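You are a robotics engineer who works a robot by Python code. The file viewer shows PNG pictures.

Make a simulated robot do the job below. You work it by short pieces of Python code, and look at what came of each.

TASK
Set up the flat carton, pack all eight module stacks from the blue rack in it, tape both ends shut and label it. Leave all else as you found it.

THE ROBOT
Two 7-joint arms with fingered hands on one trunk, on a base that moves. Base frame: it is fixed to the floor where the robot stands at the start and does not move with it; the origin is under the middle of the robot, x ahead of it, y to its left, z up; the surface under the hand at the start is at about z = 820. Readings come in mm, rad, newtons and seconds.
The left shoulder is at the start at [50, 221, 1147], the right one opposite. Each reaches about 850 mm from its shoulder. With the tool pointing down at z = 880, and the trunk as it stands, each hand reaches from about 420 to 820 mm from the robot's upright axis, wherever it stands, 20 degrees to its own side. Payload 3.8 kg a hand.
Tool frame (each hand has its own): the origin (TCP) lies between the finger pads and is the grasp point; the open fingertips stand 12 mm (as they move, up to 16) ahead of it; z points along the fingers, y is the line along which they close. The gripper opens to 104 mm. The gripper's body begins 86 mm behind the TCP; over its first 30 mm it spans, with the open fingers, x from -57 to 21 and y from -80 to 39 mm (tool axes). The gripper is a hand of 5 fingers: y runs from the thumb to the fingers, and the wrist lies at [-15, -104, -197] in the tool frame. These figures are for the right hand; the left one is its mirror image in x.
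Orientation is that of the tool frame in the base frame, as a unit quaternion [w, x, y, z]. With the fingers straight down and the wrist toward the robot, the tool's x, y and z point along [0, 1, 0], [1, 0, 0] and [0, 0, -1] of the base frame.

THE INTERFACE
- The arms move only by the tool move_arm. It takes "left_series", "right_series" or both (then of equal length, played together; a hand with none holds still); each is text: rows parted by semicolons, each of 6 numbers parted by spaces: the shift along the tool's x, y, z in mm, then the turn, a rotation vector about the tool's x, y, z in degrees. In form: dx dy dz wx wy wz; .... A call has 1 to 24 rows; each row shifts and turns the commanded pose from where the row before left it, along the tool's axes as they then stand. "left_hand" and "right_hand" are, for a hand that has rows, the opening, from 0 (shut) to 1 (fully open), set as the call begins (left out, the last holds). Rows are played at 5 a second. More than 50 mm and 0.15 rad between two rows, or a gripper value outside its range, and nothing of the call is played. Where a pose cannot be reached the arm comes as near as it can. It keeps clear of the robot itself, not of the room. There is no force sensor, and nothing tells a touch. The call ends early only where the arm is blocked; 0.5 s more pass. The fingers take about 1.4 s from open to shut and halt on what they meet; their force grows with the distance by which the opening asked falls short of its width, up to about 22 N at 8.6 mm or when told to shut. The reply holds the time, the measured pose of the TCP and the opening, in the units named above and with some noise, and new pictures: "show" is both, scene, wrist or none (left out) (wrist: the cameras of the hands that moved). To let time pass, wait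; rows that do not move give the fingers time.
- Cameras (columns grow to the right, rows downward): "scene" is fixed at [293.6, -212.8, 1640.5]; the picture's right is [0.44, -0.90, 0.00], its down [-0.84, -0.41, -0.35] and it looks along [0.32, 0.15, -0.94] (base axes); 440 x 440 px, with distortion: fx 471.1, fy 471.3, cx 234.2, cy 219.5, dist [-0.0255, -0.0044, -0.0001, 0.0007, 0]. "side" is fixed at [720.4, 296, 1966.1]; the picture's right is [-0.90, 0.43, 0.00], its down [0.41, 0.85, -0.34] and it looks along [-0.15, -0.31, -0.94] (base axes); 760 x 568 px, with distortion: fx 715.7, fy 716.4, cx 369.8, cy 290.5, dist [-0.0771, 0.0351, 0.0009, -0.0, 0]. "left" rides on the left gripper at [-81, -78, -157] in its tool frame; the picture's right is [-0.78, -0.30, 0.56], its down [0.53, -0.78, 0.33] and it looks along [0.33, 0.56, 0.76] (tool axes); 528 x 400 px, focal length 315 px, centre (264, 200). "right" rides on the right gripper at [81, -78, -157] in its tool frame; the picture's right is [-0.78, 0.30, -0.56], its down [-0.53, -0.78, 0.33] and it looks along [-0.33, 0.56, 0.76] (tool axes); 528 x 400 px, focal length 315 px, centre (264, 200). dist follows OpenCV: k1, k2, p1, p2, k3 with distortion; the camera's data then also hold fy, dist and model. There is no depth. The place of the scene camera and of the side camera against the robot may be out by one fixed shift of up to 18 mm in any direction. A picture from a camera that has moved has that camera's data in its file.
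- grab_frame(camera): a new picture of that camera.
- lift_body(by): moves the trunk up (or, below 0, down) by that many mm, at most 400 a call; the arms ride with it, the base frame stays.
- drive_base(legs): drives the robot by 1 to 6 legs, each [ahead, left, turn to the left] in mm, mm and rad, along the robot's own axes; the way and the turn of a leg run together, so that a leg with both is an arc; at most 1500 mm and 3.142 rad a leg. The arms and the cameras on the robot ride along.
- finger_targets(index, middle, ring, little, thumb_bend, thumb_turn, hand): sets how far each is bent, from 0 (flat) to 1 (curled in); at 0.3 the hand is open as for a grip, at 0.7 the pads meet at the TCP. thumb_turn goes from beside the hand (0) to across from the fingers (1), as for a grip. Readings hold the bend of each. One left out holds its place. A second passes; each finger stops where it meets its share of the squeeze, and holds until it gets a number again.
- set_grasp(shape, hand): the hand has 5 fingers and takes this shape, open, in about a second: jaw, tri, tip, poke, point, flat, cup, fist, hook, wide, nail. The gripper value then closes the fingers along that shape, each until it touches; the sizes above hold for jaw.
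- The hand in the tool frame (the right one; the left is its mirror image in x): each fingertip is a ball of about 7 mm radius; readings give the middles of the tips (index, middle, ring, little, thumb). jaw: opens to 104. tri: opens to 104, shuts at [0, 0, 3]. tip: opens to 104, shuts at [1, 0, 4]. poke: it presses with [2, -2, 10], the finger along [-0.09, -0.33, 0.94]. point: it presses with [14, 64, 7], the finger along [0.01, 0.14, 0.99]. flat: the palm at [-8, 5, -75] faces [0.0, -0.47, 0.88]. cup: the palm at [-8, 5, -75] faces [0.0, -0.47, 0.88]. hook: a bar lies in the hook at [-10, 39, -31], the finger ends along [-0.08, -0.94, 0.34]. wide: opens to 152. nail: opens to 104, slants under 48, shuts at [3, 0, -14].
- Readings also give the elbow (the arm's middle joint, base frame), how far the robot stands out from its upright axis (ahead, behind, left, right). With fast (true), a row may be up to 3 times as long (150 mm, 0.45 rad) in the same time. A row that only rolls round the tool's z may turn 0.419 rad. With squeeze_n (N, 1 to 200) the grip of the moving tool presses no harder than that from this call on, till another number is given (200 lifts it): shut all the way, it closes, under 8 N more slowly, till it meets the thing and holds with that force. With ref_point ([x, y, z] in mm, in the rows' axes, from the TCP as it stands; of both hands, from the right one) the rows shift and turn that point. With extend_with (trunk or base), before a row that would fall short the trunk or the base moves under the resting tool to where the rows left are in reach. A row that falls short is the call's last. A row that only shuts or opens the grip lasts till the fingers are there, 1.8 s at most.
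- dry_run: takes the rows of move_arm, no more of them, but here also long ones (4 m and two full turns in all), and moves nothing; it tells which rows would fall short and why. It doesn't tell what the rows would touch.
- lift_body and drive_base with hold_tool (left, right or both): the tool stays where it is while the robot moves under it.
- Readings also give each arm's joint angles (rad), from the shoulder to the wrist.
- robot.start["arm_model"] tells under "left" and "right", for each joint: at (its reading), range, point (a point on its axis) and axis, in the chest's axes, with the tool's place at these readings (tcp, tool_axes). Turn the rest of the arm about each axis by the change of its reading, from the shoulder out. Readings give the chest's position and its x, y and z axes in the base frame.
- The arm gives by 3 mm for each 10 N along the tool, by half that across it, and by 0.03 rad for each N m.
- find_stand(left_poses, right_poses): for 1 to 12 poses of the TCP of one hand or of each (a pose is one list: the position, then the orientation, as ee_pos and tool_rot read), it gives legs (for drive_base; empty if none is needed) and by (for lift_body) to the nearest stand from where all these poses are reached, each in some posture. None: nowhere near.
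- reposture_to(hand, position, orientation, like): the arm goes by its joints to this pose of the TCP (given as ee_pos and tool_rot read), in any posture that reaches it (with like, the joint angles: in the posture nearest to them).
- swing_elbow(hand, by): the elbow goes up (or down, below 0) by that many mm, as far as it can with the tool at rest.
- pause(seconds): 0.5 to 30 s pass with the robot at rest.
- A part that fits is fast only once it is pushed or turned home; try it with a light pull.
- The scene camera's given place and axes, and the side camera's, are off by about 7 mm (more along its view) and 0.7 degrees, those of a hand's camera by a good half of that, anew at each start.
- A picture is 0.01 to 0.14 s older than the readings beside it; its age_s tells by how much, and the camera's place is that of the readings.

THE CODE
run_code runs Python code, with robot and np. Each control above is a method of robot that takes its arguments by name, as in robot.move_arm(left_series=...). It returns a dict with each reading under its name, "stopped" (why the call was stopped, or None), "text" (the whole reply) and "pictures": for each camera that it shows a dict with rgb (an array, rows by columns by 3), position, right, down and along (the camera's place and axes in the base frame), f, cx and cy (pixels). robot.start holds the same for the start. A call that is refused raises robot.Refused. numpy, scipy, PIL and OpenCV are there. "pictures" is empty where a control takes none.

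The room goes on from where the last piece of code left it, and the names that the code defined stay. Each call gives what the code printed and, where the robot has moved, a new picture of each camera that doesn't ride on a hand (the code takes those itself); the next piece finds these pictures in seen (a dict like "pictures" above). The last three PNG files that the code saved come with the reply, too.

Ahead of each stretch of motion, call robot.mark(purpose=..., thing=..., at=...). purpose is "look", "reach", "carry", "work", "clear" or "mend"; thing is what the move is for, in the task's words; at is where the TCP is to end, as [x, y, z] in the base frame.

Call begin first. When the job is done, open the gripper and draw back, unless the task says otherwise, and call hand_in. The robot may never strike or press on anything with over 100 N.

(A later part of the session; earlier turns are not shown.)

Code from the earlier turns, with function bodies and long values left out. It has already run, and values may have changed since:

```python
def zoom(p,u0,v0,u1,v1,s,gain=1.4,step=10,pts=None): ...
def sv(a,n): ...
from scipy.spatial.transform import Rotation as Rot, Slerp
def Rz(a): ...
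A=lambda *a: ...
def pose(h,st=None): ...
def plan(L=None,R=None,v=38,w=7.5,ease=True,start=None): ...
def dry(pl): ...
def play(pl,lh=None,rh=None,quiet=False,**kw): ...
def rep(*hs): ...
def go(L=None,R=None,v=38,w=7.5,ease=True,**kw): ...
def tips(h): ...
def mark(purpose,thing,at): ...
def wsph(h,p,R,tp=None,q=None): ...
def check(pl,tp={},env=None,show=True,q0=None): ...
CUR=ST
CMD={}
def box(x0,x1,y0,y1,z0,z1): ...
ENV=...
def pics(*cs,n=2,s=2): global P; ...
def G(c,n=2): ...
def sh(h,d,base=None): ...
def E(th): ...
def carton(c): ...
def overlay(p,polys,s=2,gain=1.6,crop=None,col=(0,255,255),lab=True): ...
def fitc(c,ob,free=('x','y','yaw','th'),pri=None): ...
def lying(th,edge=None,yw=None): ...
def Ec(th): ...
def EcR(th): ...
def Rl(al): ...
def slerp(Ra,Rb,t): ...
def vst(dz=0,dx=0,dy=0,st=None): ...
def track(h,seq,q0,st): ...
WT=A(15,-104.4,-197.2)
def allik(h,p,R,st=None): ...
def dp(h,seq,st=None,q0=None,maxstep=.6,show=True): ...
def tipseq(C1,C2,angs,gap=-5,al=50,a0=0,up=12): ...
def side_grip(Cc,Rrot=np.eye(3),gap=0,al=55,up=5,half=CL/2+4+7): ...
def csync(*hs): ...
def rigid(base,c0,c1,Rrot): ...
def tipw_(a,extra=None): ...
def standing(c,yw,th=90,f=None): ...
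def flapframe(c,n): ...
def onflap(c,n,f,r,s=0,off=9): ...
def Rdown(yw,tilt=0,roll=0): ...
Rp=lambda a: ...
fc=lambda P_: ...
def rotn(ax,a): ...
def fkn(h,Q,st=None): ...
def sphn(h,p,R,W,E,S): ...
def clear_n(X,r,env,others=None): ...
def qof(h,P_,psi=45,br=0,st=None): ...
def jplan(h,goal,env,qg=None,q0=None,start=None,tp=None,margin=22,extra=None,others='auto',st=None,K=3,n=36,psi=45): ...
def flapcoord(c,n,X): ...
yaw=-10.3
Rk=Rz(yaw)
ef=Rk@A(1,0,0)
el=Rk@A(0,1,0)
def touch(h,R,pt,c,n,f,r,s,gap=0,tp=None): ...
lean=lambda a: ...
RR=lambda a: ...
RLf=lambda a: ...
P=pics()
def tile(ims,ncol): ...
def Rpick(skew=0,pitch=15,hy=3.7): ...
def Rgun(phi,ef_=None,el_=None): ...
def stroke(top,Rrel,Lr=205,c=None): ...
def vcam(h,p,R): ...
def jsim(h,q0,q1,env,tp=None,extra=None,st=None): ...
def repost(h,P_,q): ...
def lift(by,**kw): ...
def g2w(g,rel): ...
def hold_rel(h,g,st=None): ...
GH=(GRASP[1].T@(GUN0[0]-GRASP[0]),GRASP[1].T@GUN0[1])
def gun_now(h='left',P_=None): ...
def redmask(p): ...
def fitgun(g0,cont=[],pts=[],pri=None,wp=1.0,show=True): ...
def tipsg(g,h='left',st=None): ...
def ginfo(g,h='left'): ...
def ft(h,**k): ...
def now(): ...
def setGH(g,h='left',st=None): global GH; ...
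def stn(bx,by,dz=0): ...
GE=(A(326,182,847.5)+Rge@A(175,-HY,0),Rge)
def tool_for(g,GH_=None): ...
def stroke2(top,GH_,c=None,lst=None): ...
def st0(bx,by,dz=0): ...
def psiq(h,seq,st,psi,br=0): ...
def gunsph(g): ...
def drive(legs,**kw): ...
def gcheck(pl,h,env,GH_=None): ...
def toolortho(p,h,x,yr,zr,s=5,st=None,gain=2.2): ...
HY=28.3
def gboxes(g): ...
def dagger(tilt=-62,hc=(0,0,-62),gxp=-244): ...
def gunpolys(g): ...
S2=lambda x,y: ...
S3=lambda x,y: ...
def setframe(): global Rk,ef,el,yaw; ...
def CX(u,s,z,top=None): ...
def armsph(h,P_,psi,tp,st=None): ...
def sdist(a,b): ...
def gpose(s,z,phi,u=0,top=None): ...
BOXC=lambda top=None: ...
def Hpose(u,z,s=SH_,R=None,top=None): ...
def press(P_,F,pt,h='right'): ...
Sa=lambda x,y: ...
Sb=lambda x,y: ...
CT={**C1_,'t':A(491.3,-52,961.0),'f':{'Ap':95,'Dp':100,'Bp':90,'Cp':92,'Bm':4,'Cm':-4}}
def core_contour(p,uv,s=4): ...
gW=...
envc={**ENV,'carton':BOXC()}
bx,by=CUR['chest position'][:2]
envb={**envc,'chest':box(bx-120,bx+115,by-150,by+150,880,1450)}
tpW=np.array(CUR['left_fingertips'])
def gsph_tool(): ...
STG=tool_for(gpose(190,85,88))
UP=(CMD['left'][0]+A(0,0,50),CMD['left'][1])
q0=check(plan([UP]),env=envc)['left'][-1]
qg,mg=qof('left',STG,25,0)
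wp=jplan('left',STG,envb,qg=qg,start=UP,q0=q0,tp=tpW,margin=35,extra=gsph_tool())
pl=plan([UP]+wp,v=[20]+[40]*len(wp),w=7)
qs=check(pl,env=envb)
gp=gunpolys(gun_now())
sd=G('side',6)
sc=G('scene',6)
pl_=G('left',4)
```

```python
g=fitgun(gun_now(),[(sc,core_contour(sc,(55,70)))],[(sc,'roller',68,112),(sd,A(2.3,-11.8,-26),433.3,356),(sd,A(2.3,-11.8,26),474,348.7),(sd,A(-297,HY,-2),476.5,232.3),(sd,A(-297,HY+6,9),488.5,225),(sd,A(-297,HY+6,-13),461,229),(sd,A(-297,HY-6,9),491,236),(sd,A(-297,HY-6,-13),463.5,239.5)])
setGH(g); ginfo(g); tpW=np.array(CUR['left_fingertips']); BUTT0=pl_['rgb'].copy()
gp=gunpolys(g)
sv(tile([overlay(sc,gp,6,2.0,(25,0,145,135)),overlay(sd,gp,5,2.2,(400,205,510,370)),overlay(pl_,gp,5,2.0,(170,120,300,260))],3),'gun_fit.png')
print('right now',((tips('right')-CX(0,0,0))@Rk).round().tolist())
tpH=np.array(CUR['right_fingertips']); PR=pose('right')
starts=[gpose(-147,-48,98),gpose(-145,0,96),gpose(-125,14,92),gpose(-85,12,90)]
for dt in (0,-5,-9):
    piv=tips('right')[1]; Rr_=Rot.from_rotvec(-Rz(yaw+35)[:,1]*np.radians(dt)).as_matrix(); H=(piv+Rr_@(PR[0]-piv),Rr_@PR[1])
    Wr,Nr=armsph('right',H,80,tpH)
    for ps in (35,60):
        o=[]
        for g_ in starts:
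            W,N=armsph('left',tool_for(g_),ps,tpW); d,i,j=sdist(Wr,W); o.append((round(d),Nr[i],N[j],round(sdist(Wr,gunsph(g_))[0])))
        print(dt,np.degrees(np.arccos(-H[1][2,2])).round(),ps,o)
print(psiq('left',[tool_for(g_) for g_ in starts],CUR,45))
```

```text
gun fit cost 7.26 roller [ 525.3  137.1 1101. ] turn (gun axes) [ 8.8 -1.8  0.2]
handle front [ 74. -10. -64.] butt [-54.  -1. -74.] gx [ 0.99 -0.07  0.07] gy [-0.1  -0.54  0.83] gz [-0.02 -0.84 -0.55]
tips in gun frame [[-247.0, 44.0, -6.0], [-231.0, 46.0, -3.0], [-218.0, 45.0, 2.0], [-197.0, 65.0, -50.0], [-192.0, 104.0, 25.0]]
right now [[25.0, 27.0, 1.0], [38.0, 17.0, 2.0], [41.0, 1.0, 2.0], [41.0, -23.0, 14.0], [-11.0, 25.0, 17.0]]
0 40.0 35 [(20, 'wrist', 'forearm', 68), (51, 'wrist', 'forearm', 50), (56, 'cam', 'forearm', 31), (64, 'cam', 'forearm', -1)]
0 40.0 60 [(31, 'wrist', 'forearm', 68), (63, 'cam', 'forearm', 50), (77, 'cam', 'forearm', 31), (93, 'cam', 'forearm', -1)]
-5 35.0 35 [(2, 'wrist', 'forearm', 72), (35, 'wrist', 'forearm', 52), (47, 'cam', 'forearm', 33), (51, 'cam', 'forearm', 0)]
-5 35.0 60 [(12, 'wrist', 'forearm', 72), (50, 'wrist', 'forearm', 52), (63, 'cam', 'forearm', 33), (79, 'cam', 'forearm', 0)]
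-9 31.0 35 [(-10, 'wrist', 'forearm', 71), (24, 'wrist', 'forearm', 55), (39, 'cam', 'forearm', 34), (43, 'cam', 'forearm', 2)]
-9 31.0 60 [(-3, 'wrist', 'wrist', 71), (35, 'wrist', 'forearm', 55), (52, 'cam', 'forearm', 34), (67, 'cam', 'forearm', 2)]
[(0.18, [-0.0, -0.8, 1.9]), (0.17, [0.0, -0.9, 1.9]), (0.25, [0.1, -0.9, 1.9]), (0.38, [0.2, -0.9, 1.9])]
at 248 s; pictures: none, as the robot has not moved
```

```python
def gcmd(g,F=(0,0,0)):
    return press(tool_for(g),np.array(F,float),g[0],'left')
def force_est(h,pt):
    """rough world force at point pt from the wrist's give"""
    p,R=pose(h); w=p+R@(WT if h=='left' else WT*A(-1,1,1)); M=Rot.from_matrix(R@CMD[h][1].T).as_rotvec()/.03; r=(pt-w)/1000
    return M,np.cross(M,r)/(r@r)
def gstate():
    g=gun_now(); d=Rk.T@(g[0]-CX(0,0,0)); Rl_=Rk.T@g[1]; M,F=force_est('left',g[0])
    print('roller u,s,z',d.round(1),'phi %.1f'%np.degrees(np.arctan2(-Rl_[2,0],-Rl_[1,0])),'axis',(-Rl_[:,2]).round(3),'M(u,s,z)',(Rk.T@M).round(2),'Fperp',(Rk.T@F).round(1))
gstate()
PR=pose('right'); tpH=np.array(CUR['right_fingertips'])
Fa=A(0,0,3.0); 
c1=press(PR,Fa,tips('right')[1]); HOLD2=press(c1,A(0,0,8),CX(-80,-20,0)); print(HOLD2[0]-CMD['right'][0],np.degrees(Rot.from_matrix(HOLD2[1]@CMD['right'][1].T).as_rotvec()))
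Lw=[tool_for(gpose(20,92,90)),tool_for(gpose(-140,75,95)),tool_for(gpose(-168,20,98)),tool_for(gpose(-160,-45,98))]
pl=plan(Lw,[CMD['right'],CMD['right'],HOLD2,HOLD2],v=[38,38,25,16],w=5); qs=check(pl,env=envb); gcheck(pl,'left',envb); print(dry(pl))
Wr,Nr=wsph('right',*PR,None,np.array(CUR['right_joint angles']))
print('gun-right',[round(sdist(Wr,gunsph(gun_now('left',x)))[0]) for x in pl['left']])
```

```text
roller u,s,z [  1.8 192.   84.5] phi 88.6 axis [ 0.99 -0.15 -0.02] M(u,s,z) [ 0.38 -0.34  0.09] Fperp [1.1 1.3 0.4]
[-4.41 -3.85 -7.13] [-1.53  1.78  0.08]
left 18 rows, ik err 0.3 q [ 1.61 -0.   -1.27  1.25  0.16 -0.78  2.49] {}
right 18 rows, ik err 0.1 q [ 1.42  0.55 -1.47  1.7   0.17 -0.71  1.25] {'carton': (-22, 'tip', 17)}
hand-hand 43 at row 17
gun clearance {'carton': (16, 17)}
every row is in reach
gun-right [129, 104, 82, 62, 48, 36, 25, 20, 32, 47, 54, 58, 61, 64, 69, 71, 73, 75]
at 248 s; pictures: scene, side
```

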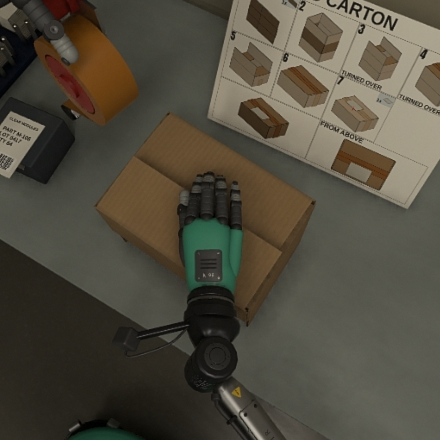

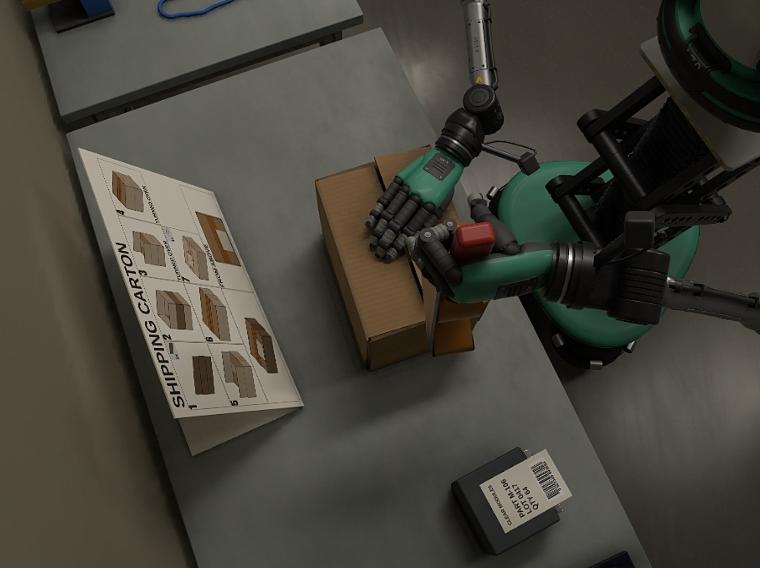

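```python
HOLD2=press(sh('right',(0,0,-3)),A(0,0,6),CX(-80,-20,0))
Lw=[tool_for(gpose(20,105,90)),tool_for(gpose(-135,88,95)),tool_for(gpose(-168,22,98)),tool_for(gpose(-160,-45,98))]
pl=plan(Lw,[CMD['right'],CMD['right'],HOLD2,HOLD2],v=[38,38,25,16],w=5)
mark('carry','tape gun',Lw[-1][0])
r=play(pl); gstate(); print(CUR['left_elbow'],((tips('right')-CX(0,0,0))@Rk).round().tolist())
pics(); gp={**gunpolys(gun_now()),**carton(CT)}
sv(tile([overlay(P['scene'],gp,3,1.7,(80,100,380,400)),overlay(P['side'],gp,3,1.7,(270,40,570,340)),overlay(P['right'],gp,2,1.5),overlay(P['left'],gp,2,1.5)],2),'v.png')
```

```text
left t=253.0 pos [ 497.8 -333.4 1196.3] err [0.05 0.09 0.86] rot err [-0.18  0.05  0.13] w 71.4 bend [0.98, 0.98, 0.97, 0.65, 0.0, 1.0] q [ 1.75  0.02 -1.46  1.24  0.22 -0.75  2.67]
right t=253.0 pos [479.4 -55.8 975.9] err [-0.87  0.01 13.49] rot err [ 0.66 -2.07  0.14] w 23.6 bend [0.25, 0.24, 0.27, 0.28, 0.73, 0.53] q [ 1.4   0.54 -1.45  1.7   0.09 -0.69  1.27]
roller u,s,z [  -0.3 -160.7  -44.5] phi 97.8 axis [ 1.  0. -0.] M(u,s,z) [-0.11  0.01  0.08] Fperp [-0.1 -0.2 -0. ]
[183.1, 98.8, 1162.4] [[24.0, 26.0, 2.0], [35.0, 17.0, 2.0], [37.0, 4.0, 2.0], [39.0, -26.0, 13.0], [-13.0, 23.0, 15.0]]
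at 253 s; pictures: scene, side
```

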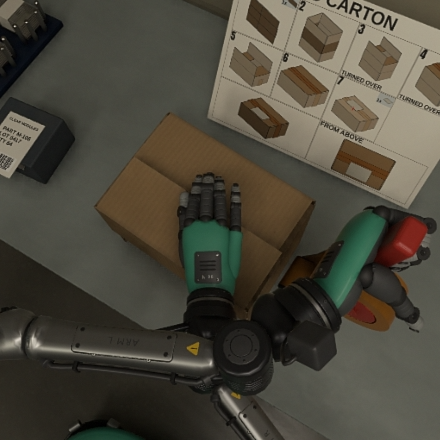

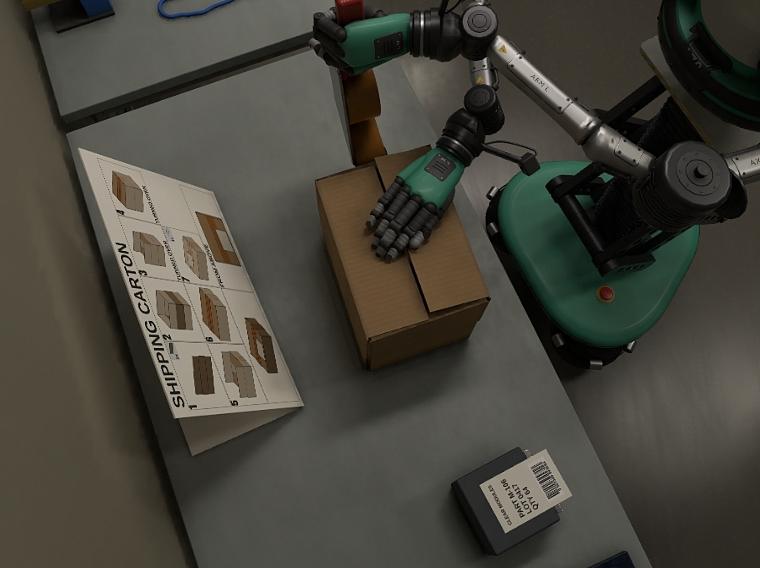

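View /workdir/runs/start0/v.png

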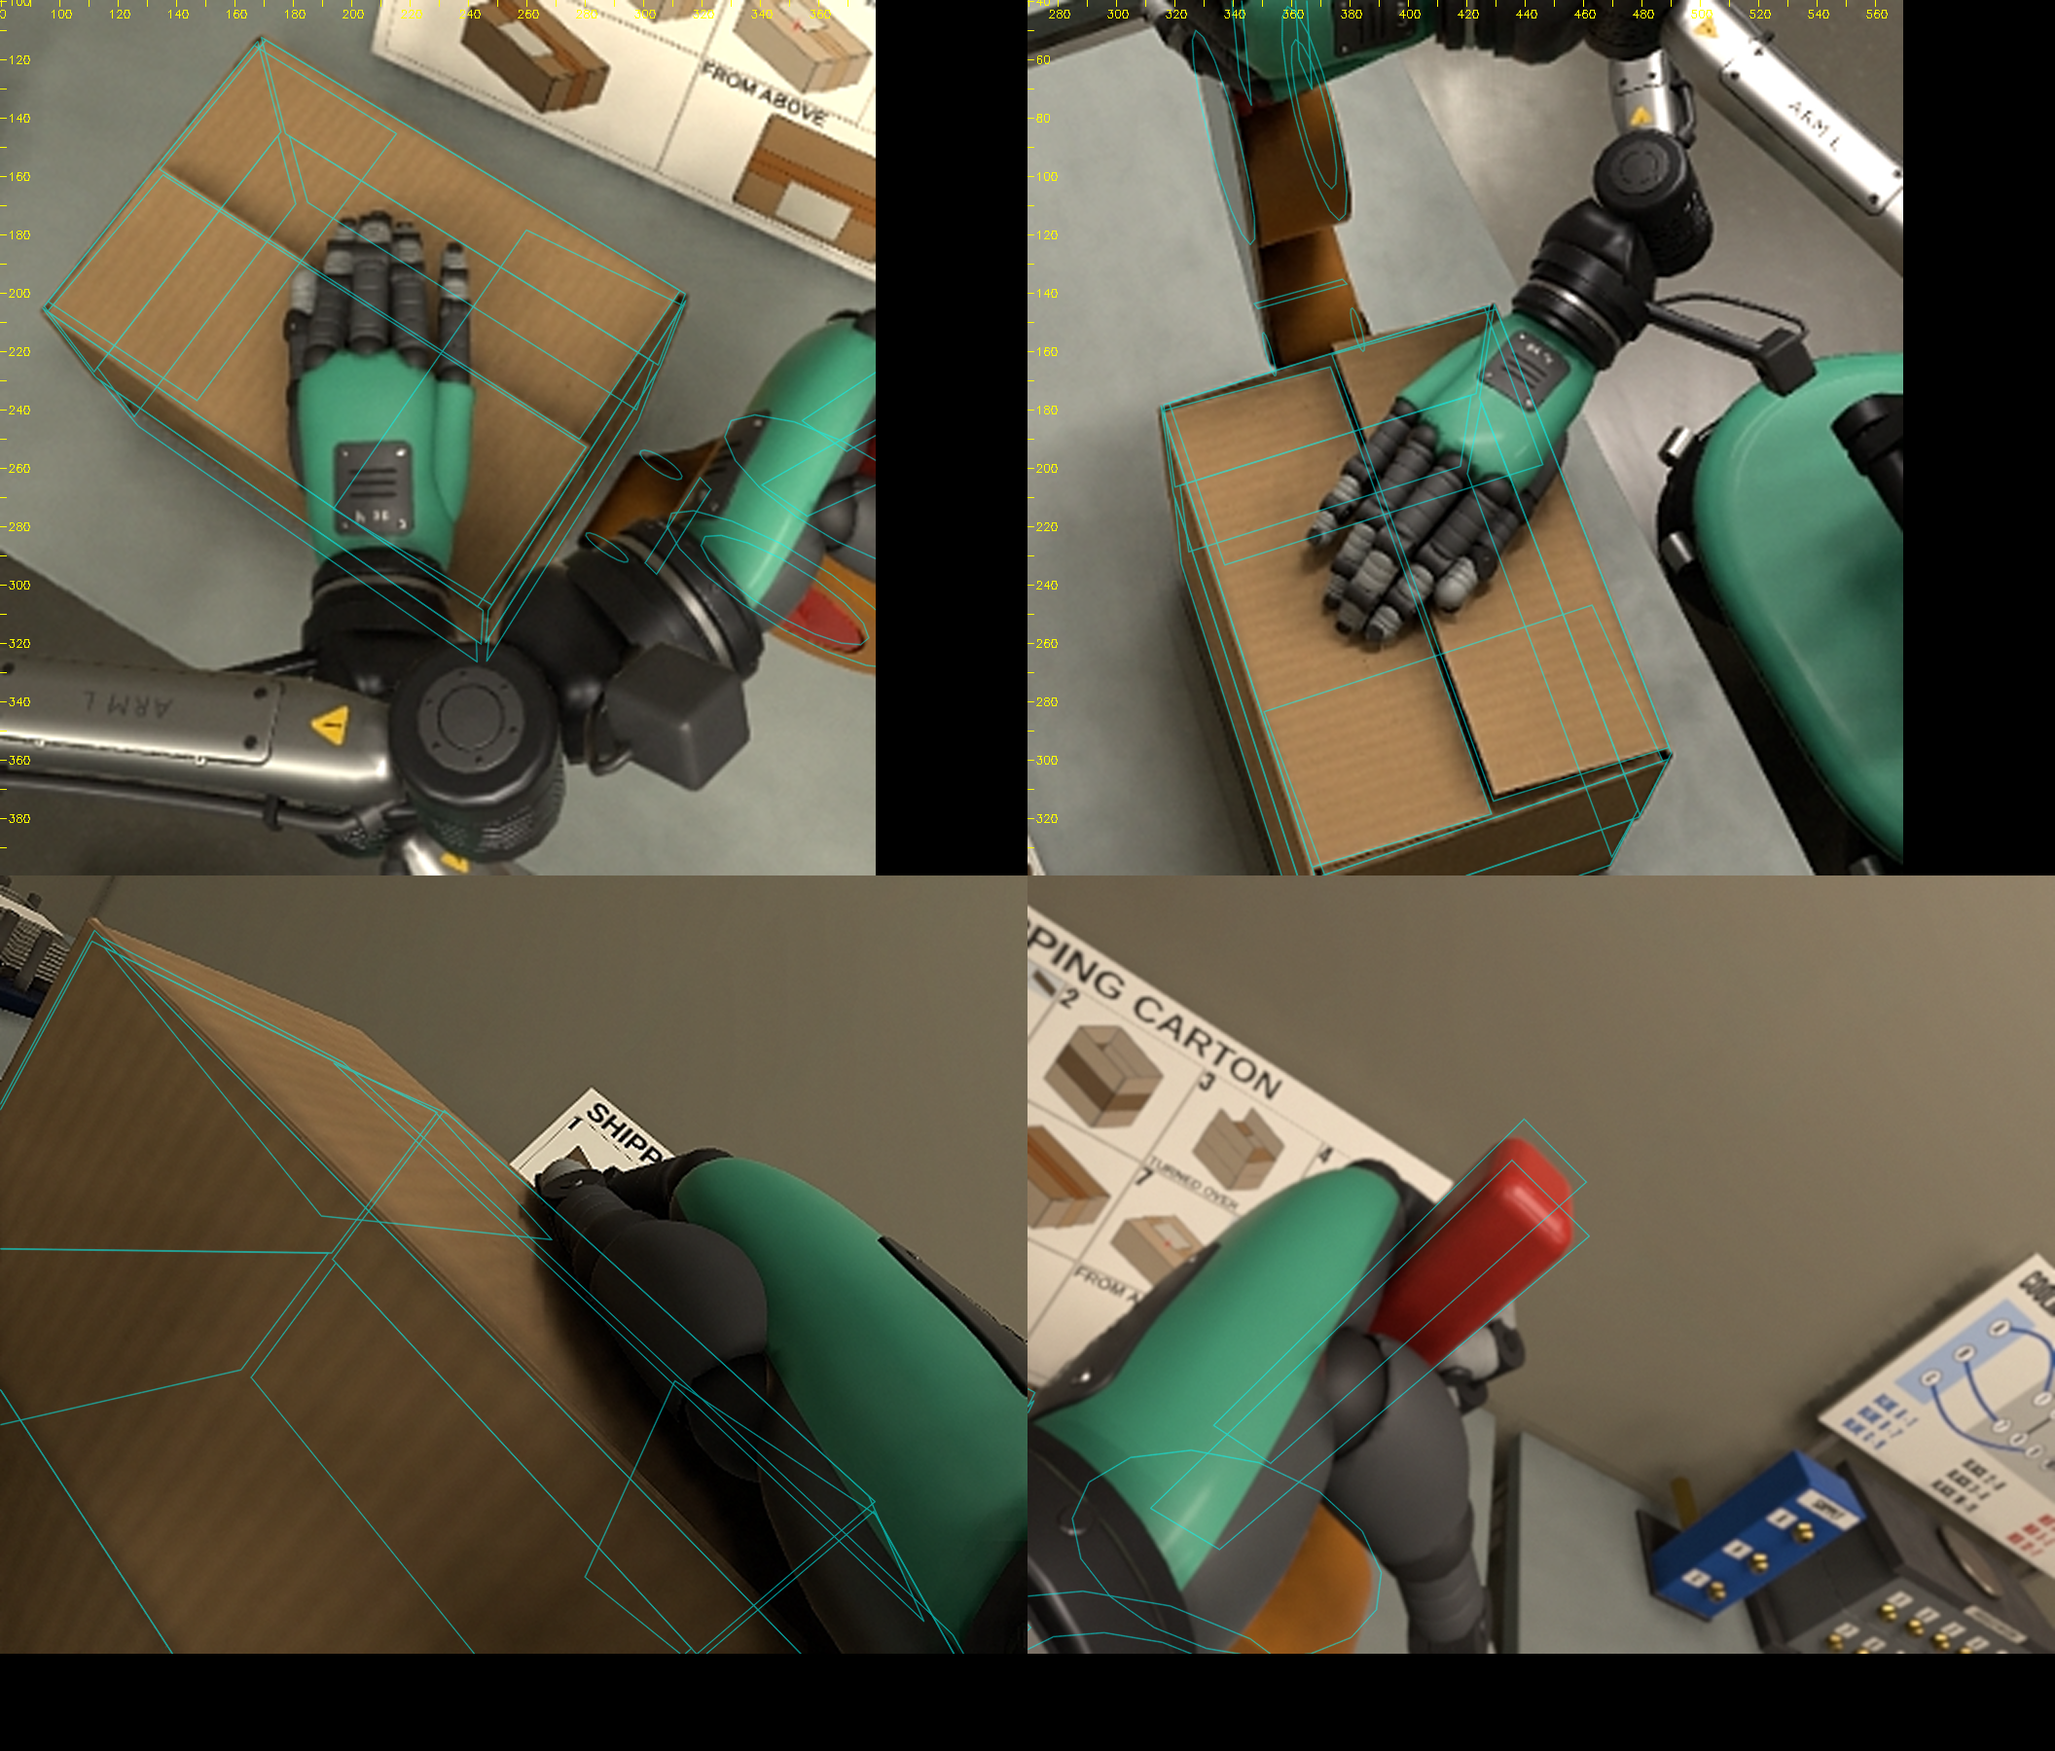

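```python
U0=1.5
def butt_shift():
    a=G('left',2)['rgb'].astype(np.float32); f=lambda x: np.clip((x[...,0]-1.8*x[...,1])/20,0,1)[115:215,215:305]
    m0,m1=f(BUTT0.astype(np.float32)),f(a); Y,X=np.mgrid[:100,:90]; c=lambda m:A((m*X).sum()/m.sum(),(m*Y).sum()/m.sum(),m.sum())
    return (c(m1)-c(m0)).round(1)
def view(c1=(80,100,380,400),c2=(270,40,570,340),ov=False):
    pics(); gp={**gunpolys(gun_now())} if ov else {}
    sv(tile([overlay(P['scene'],gp,3,1.8,c1),overlay(P['side'],gp,3,1.8,c2)],2),'v.png')
    print('butt',butt_shift(),'right tips',((tips('right')-CX(0,0,0))@Rk).round().tolist())
mark('work','tape on the carton bottom',tool_for(gpose(-145,-45,98))[0])
r=go([gcmd(gpose(-141.5,-45,98,U0),-el*2.5)],v=6); gstate(); rep('right'); view(ov=True)
```

```text
left t=254.5 pos [ 503.  -313.2 1194.9] err [-0.52 -0.35  1.33] rot err [-0.64  0.07  0.02] w 72.4 bend [0.99, 0.98, 0.97, 0.64, 0.01, 1.0] q [ 1.75  0.08 -1.46  1.28  0.23 -0.75  2.66]
roller u,s,z [   0.9 -138.3  -44.8] phi 98.4 axis [1.   0.01 0.  ] M(u,s,z) [-0.37 -0.01  0.01] Fperp [ 0.  -1.1 -0. ]
right t=254.5 pos [479.2 -55.9 975.9] err [-1.07 -0.09 13.49] rot err [ 0.63 -2.04  0.2 ] w 23.5 bend [0.26, 0.24, 0.27, 0.28, 0.73, 0.53] q [ 1.4   0.54 -1.45  1.7   0.1  -0.7   1.27]
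butt [ -3.8  -3.4 -93.3] right tips [[23.0, 26.0, 2.0], [35.0, 17.0, 2.0], [37.0, 3.0, 2.0], [38.0, -26.0, 13.0], [-13.0, 23.0, 15.0]]
at 254 s; pictures: scene, side, v.png
```

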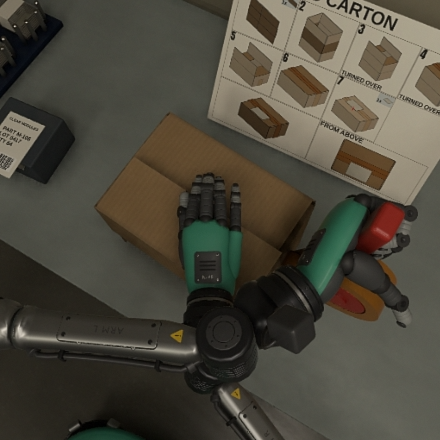

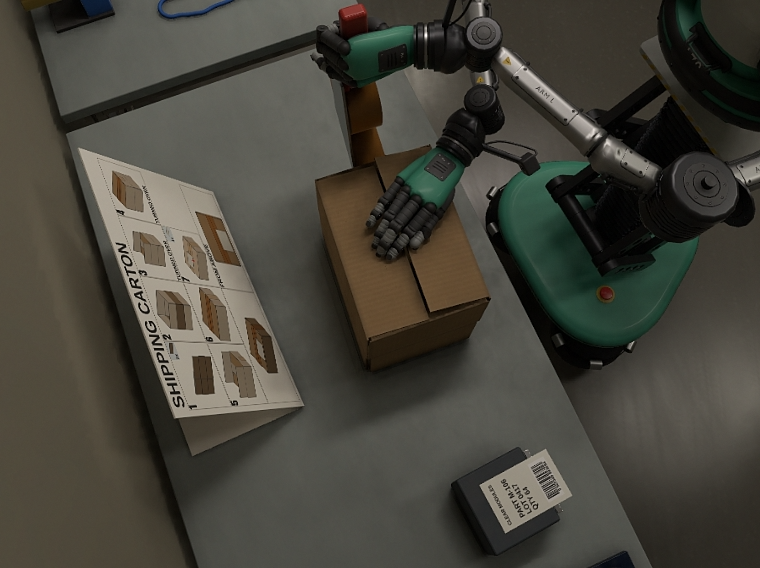

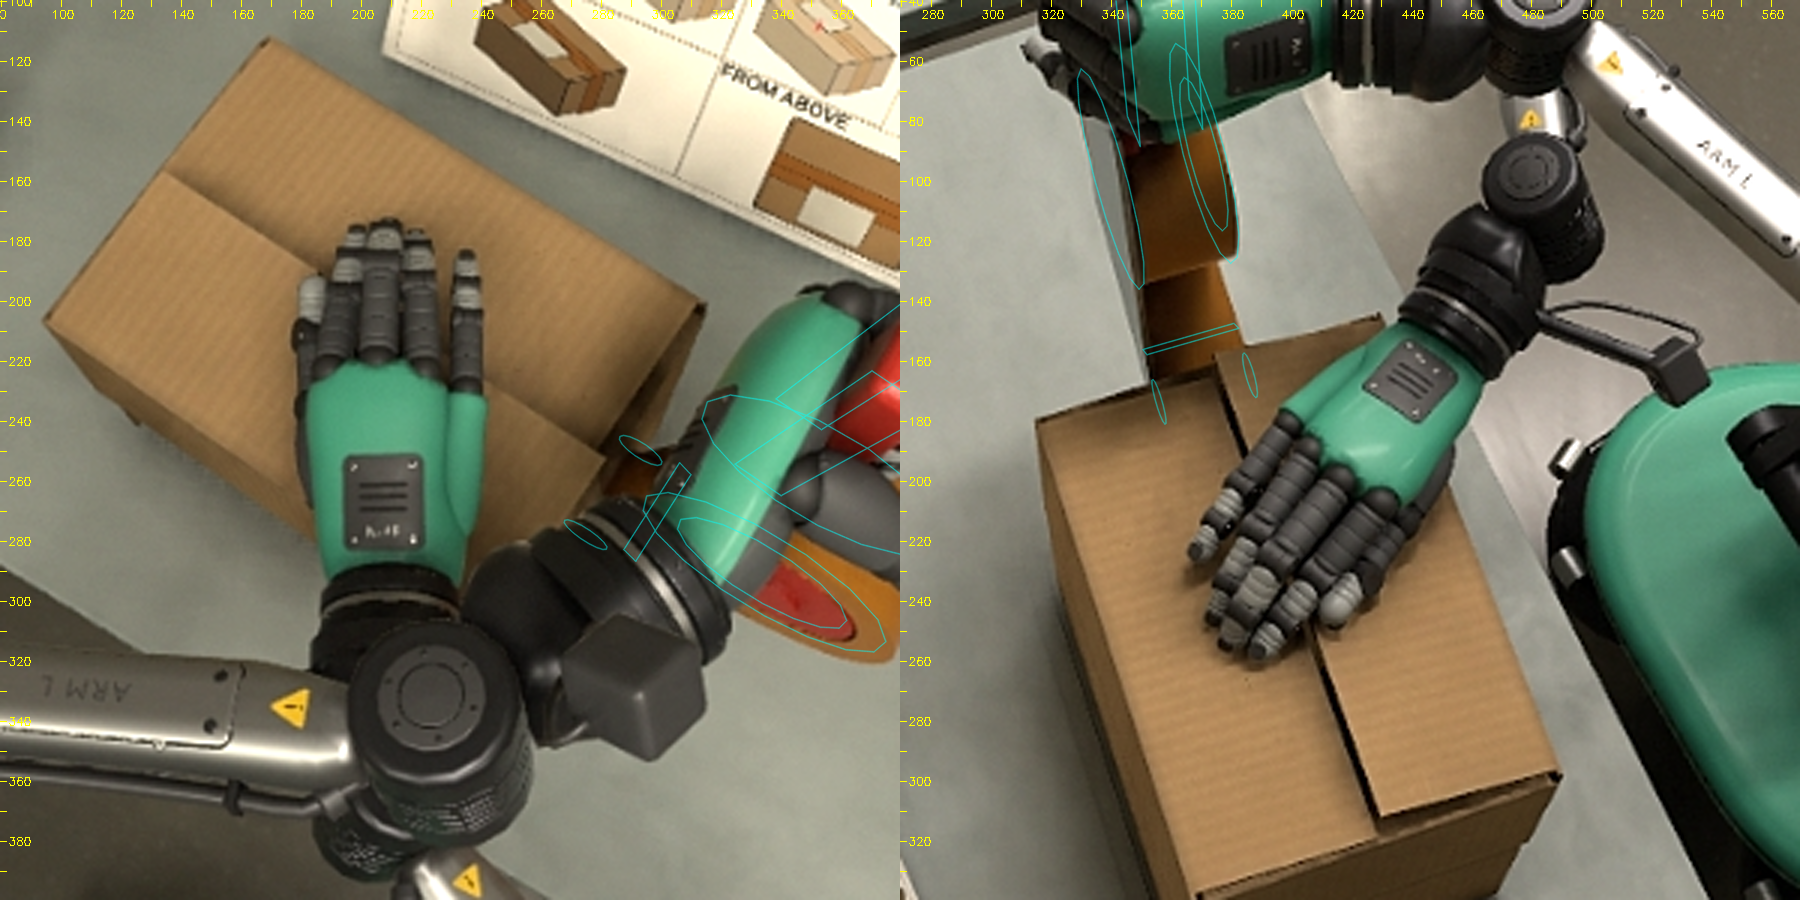

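View /workdir/runs/start0/v.png

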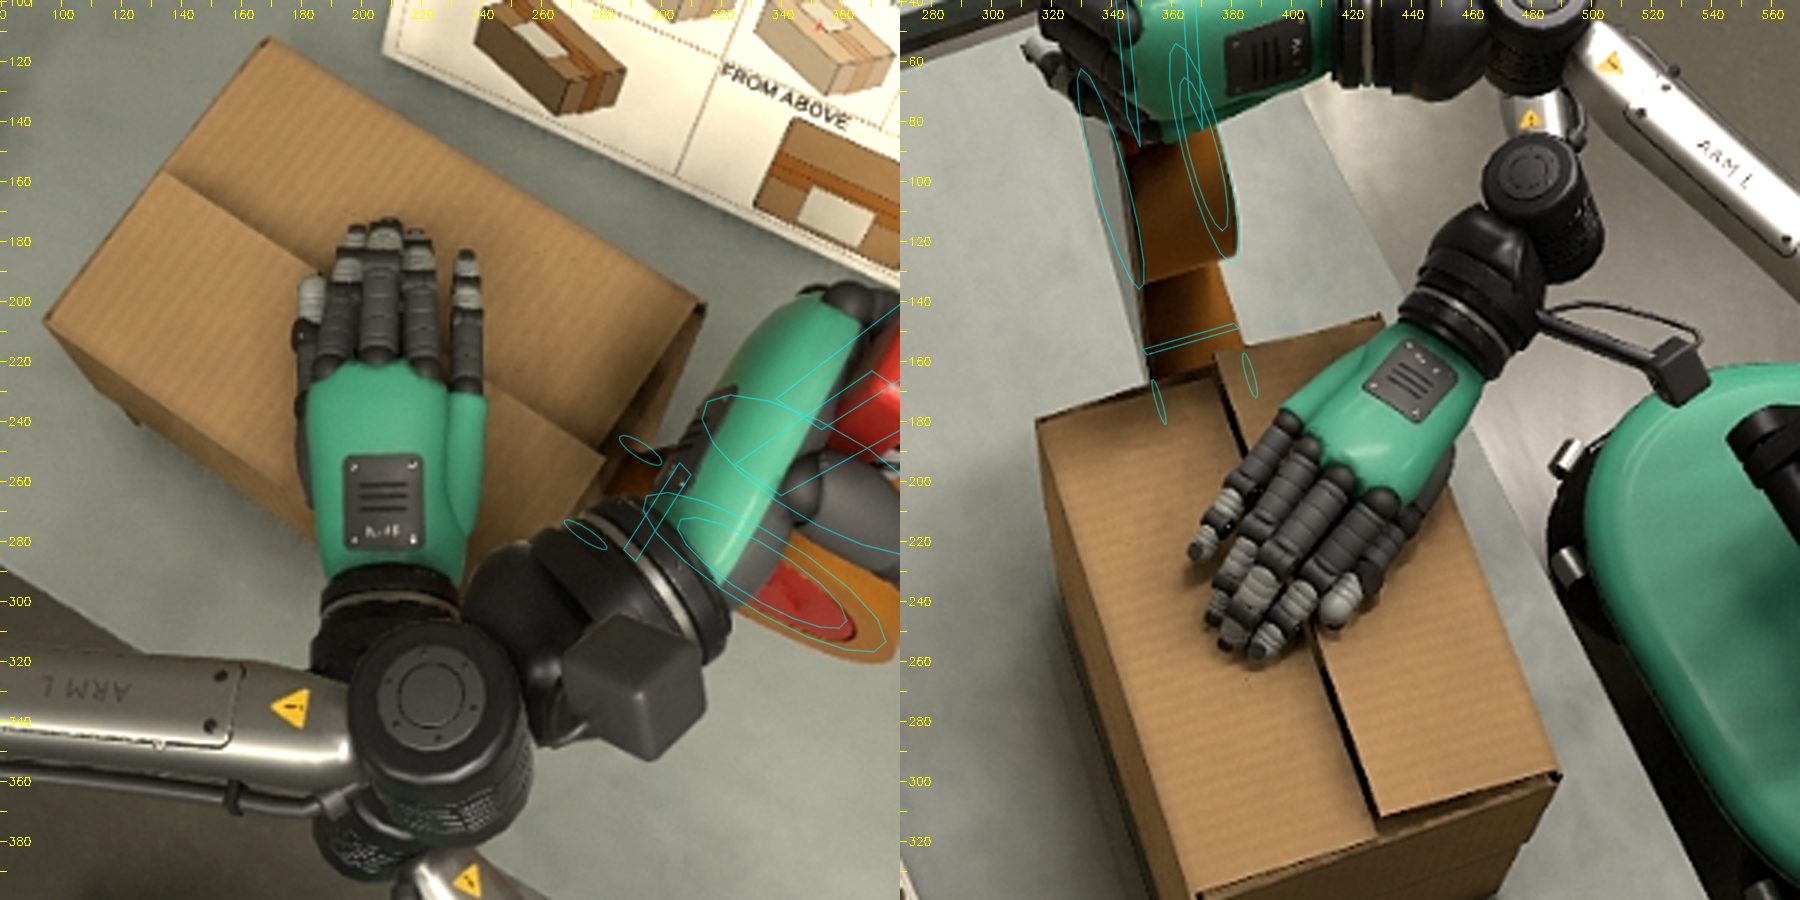

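```python
r=go([gcmd(gpose(-133,-45,98,U0),-el*3)],v=5); gstate(); print(butt_shift())
r=go([gcmd(gpose(-133,-27,98,U0),-el*3)],v=5); gstate(); rep('right'); view()
```

```text
left t=255.4 pos [ 505.7 -304.6 1193.8] err [ 0.63 -0.67  0.6 ] rot err [-0.87  0.15  0.37] w 72.3 bend [0.99, 0.98, 0.96, 0.63, 0.04, 1.0] q [ 1.74  0.11 -1.46  1.31  0.23 -0.76  2.66]
roller u,s,z [   1.2 -130.   -46. ] phi 98.3 axis [ 1.    0.02 -0.  ] M(u,s,z) [-0.51  0.01  0.22] Fperp [-0.1 -1.1 -0.1]
[ -5.6  -5.7 -91.6]
left t=256.6 pos [ 505.2 -304.6 1212.3] err [ 0.13 -0.67  1.1 ] rot err [-0.87  0.15  0.37] w 70.7 bend [0.99, 0.98, 0.96, 0.63, 0.08, 1.0] q [ 1.78  0.1  -1.45  1.29  0.28 -0.76  2.62]
roller u,s,z [   0.7 -130.   -27.5] phi 98.3 axis [ 1.    0.02 -0.  ] M(u,s,z) [-0.51  0.01  0.22] Fperp [-0.1 -1.1 -0.1]
right t=256.6 pos [479.2 -55.9 976. ] err [-1.07 -0.09 13.59] rot err [ 0.63 -2.04  0.2 ] w 23.5 bend [0.26, 0.24, 0.27, 0.28, 0.73, 0.53] q [ 1.4   0.54 -1.45  1.7   0.1  -0.7   1.27]
butt [  -5.8   -5.5 -128.9] right tips [[23.0, 26.0, 2.0], [35.0, 17.0, 2.0], [37.0, 3.0, 2.0], [38.0, -26.0, 13.0], [-13.0, 23.0, 16.0]]
at 257 s; pictures: scene, side, v.png
```

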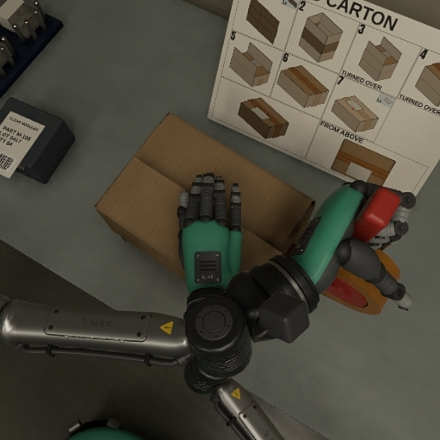

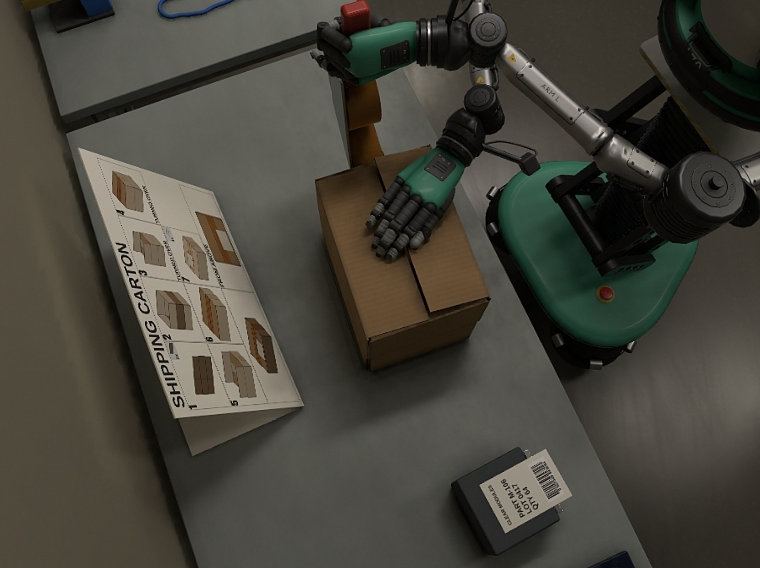

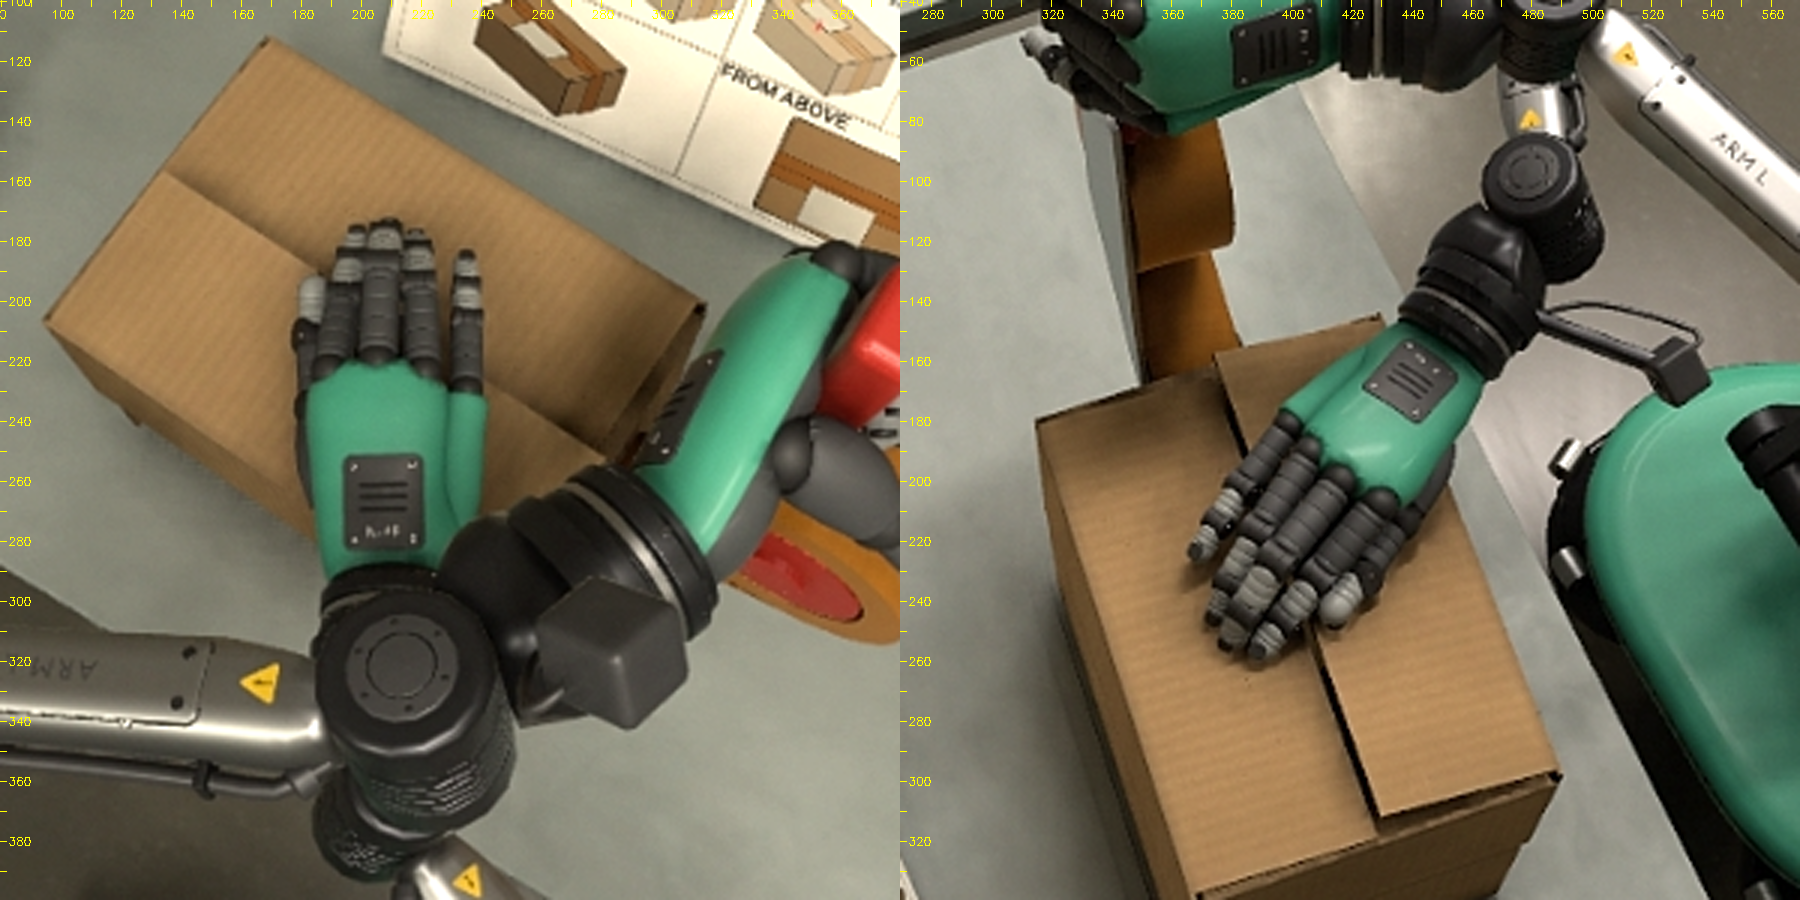

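```python
r=go([gcmd(gpose(-133,-8,98,U0),-el*3),gcmd(gpose(-141,8,97,U0),-el*1),gcmd(gpose(-145,28,96,U0))],v=6); gstate(); view(ov=True)
sd=G('side',4); sc=G('scene',4); sv(tile([zoom(sd,320,100,420,190,9,2.4),zoom(sc,245,190,335,290,8,2.4)],2),'z.png')
```

```text
left t=260.2 pos [ 501.2 -310.9 1272. ] err [-1.34  0.16 -0.4 ] rot err [ 0.1  -0.   -0.05] w 73.0 bend [0.99, 0.99, 0.97, 0.62, 0.0, 1.0] q [ 1.88  0.07 -1.41  1.22  0.43 -0.74  2.55]
roller u,s,z [   0.2 -144.6   27.8] phi 96.1 axis [ 1. -0. -0.] M(u,s,z) [ 0.06  0.01 -0.03] Fperp [-0.   0.1 -0. ]
butt [  -1.6   -0.1 -138.4] right tips [[21.0, 28.0, 1.0], [34.0, 15.0, -0.0], [43.0, -5.0, 1.0], [38.0, -27.0, 12.0], [-13.0, 22.0, 14.0]]
at 260 s; pictures: scene, side, v.png, z.png
```

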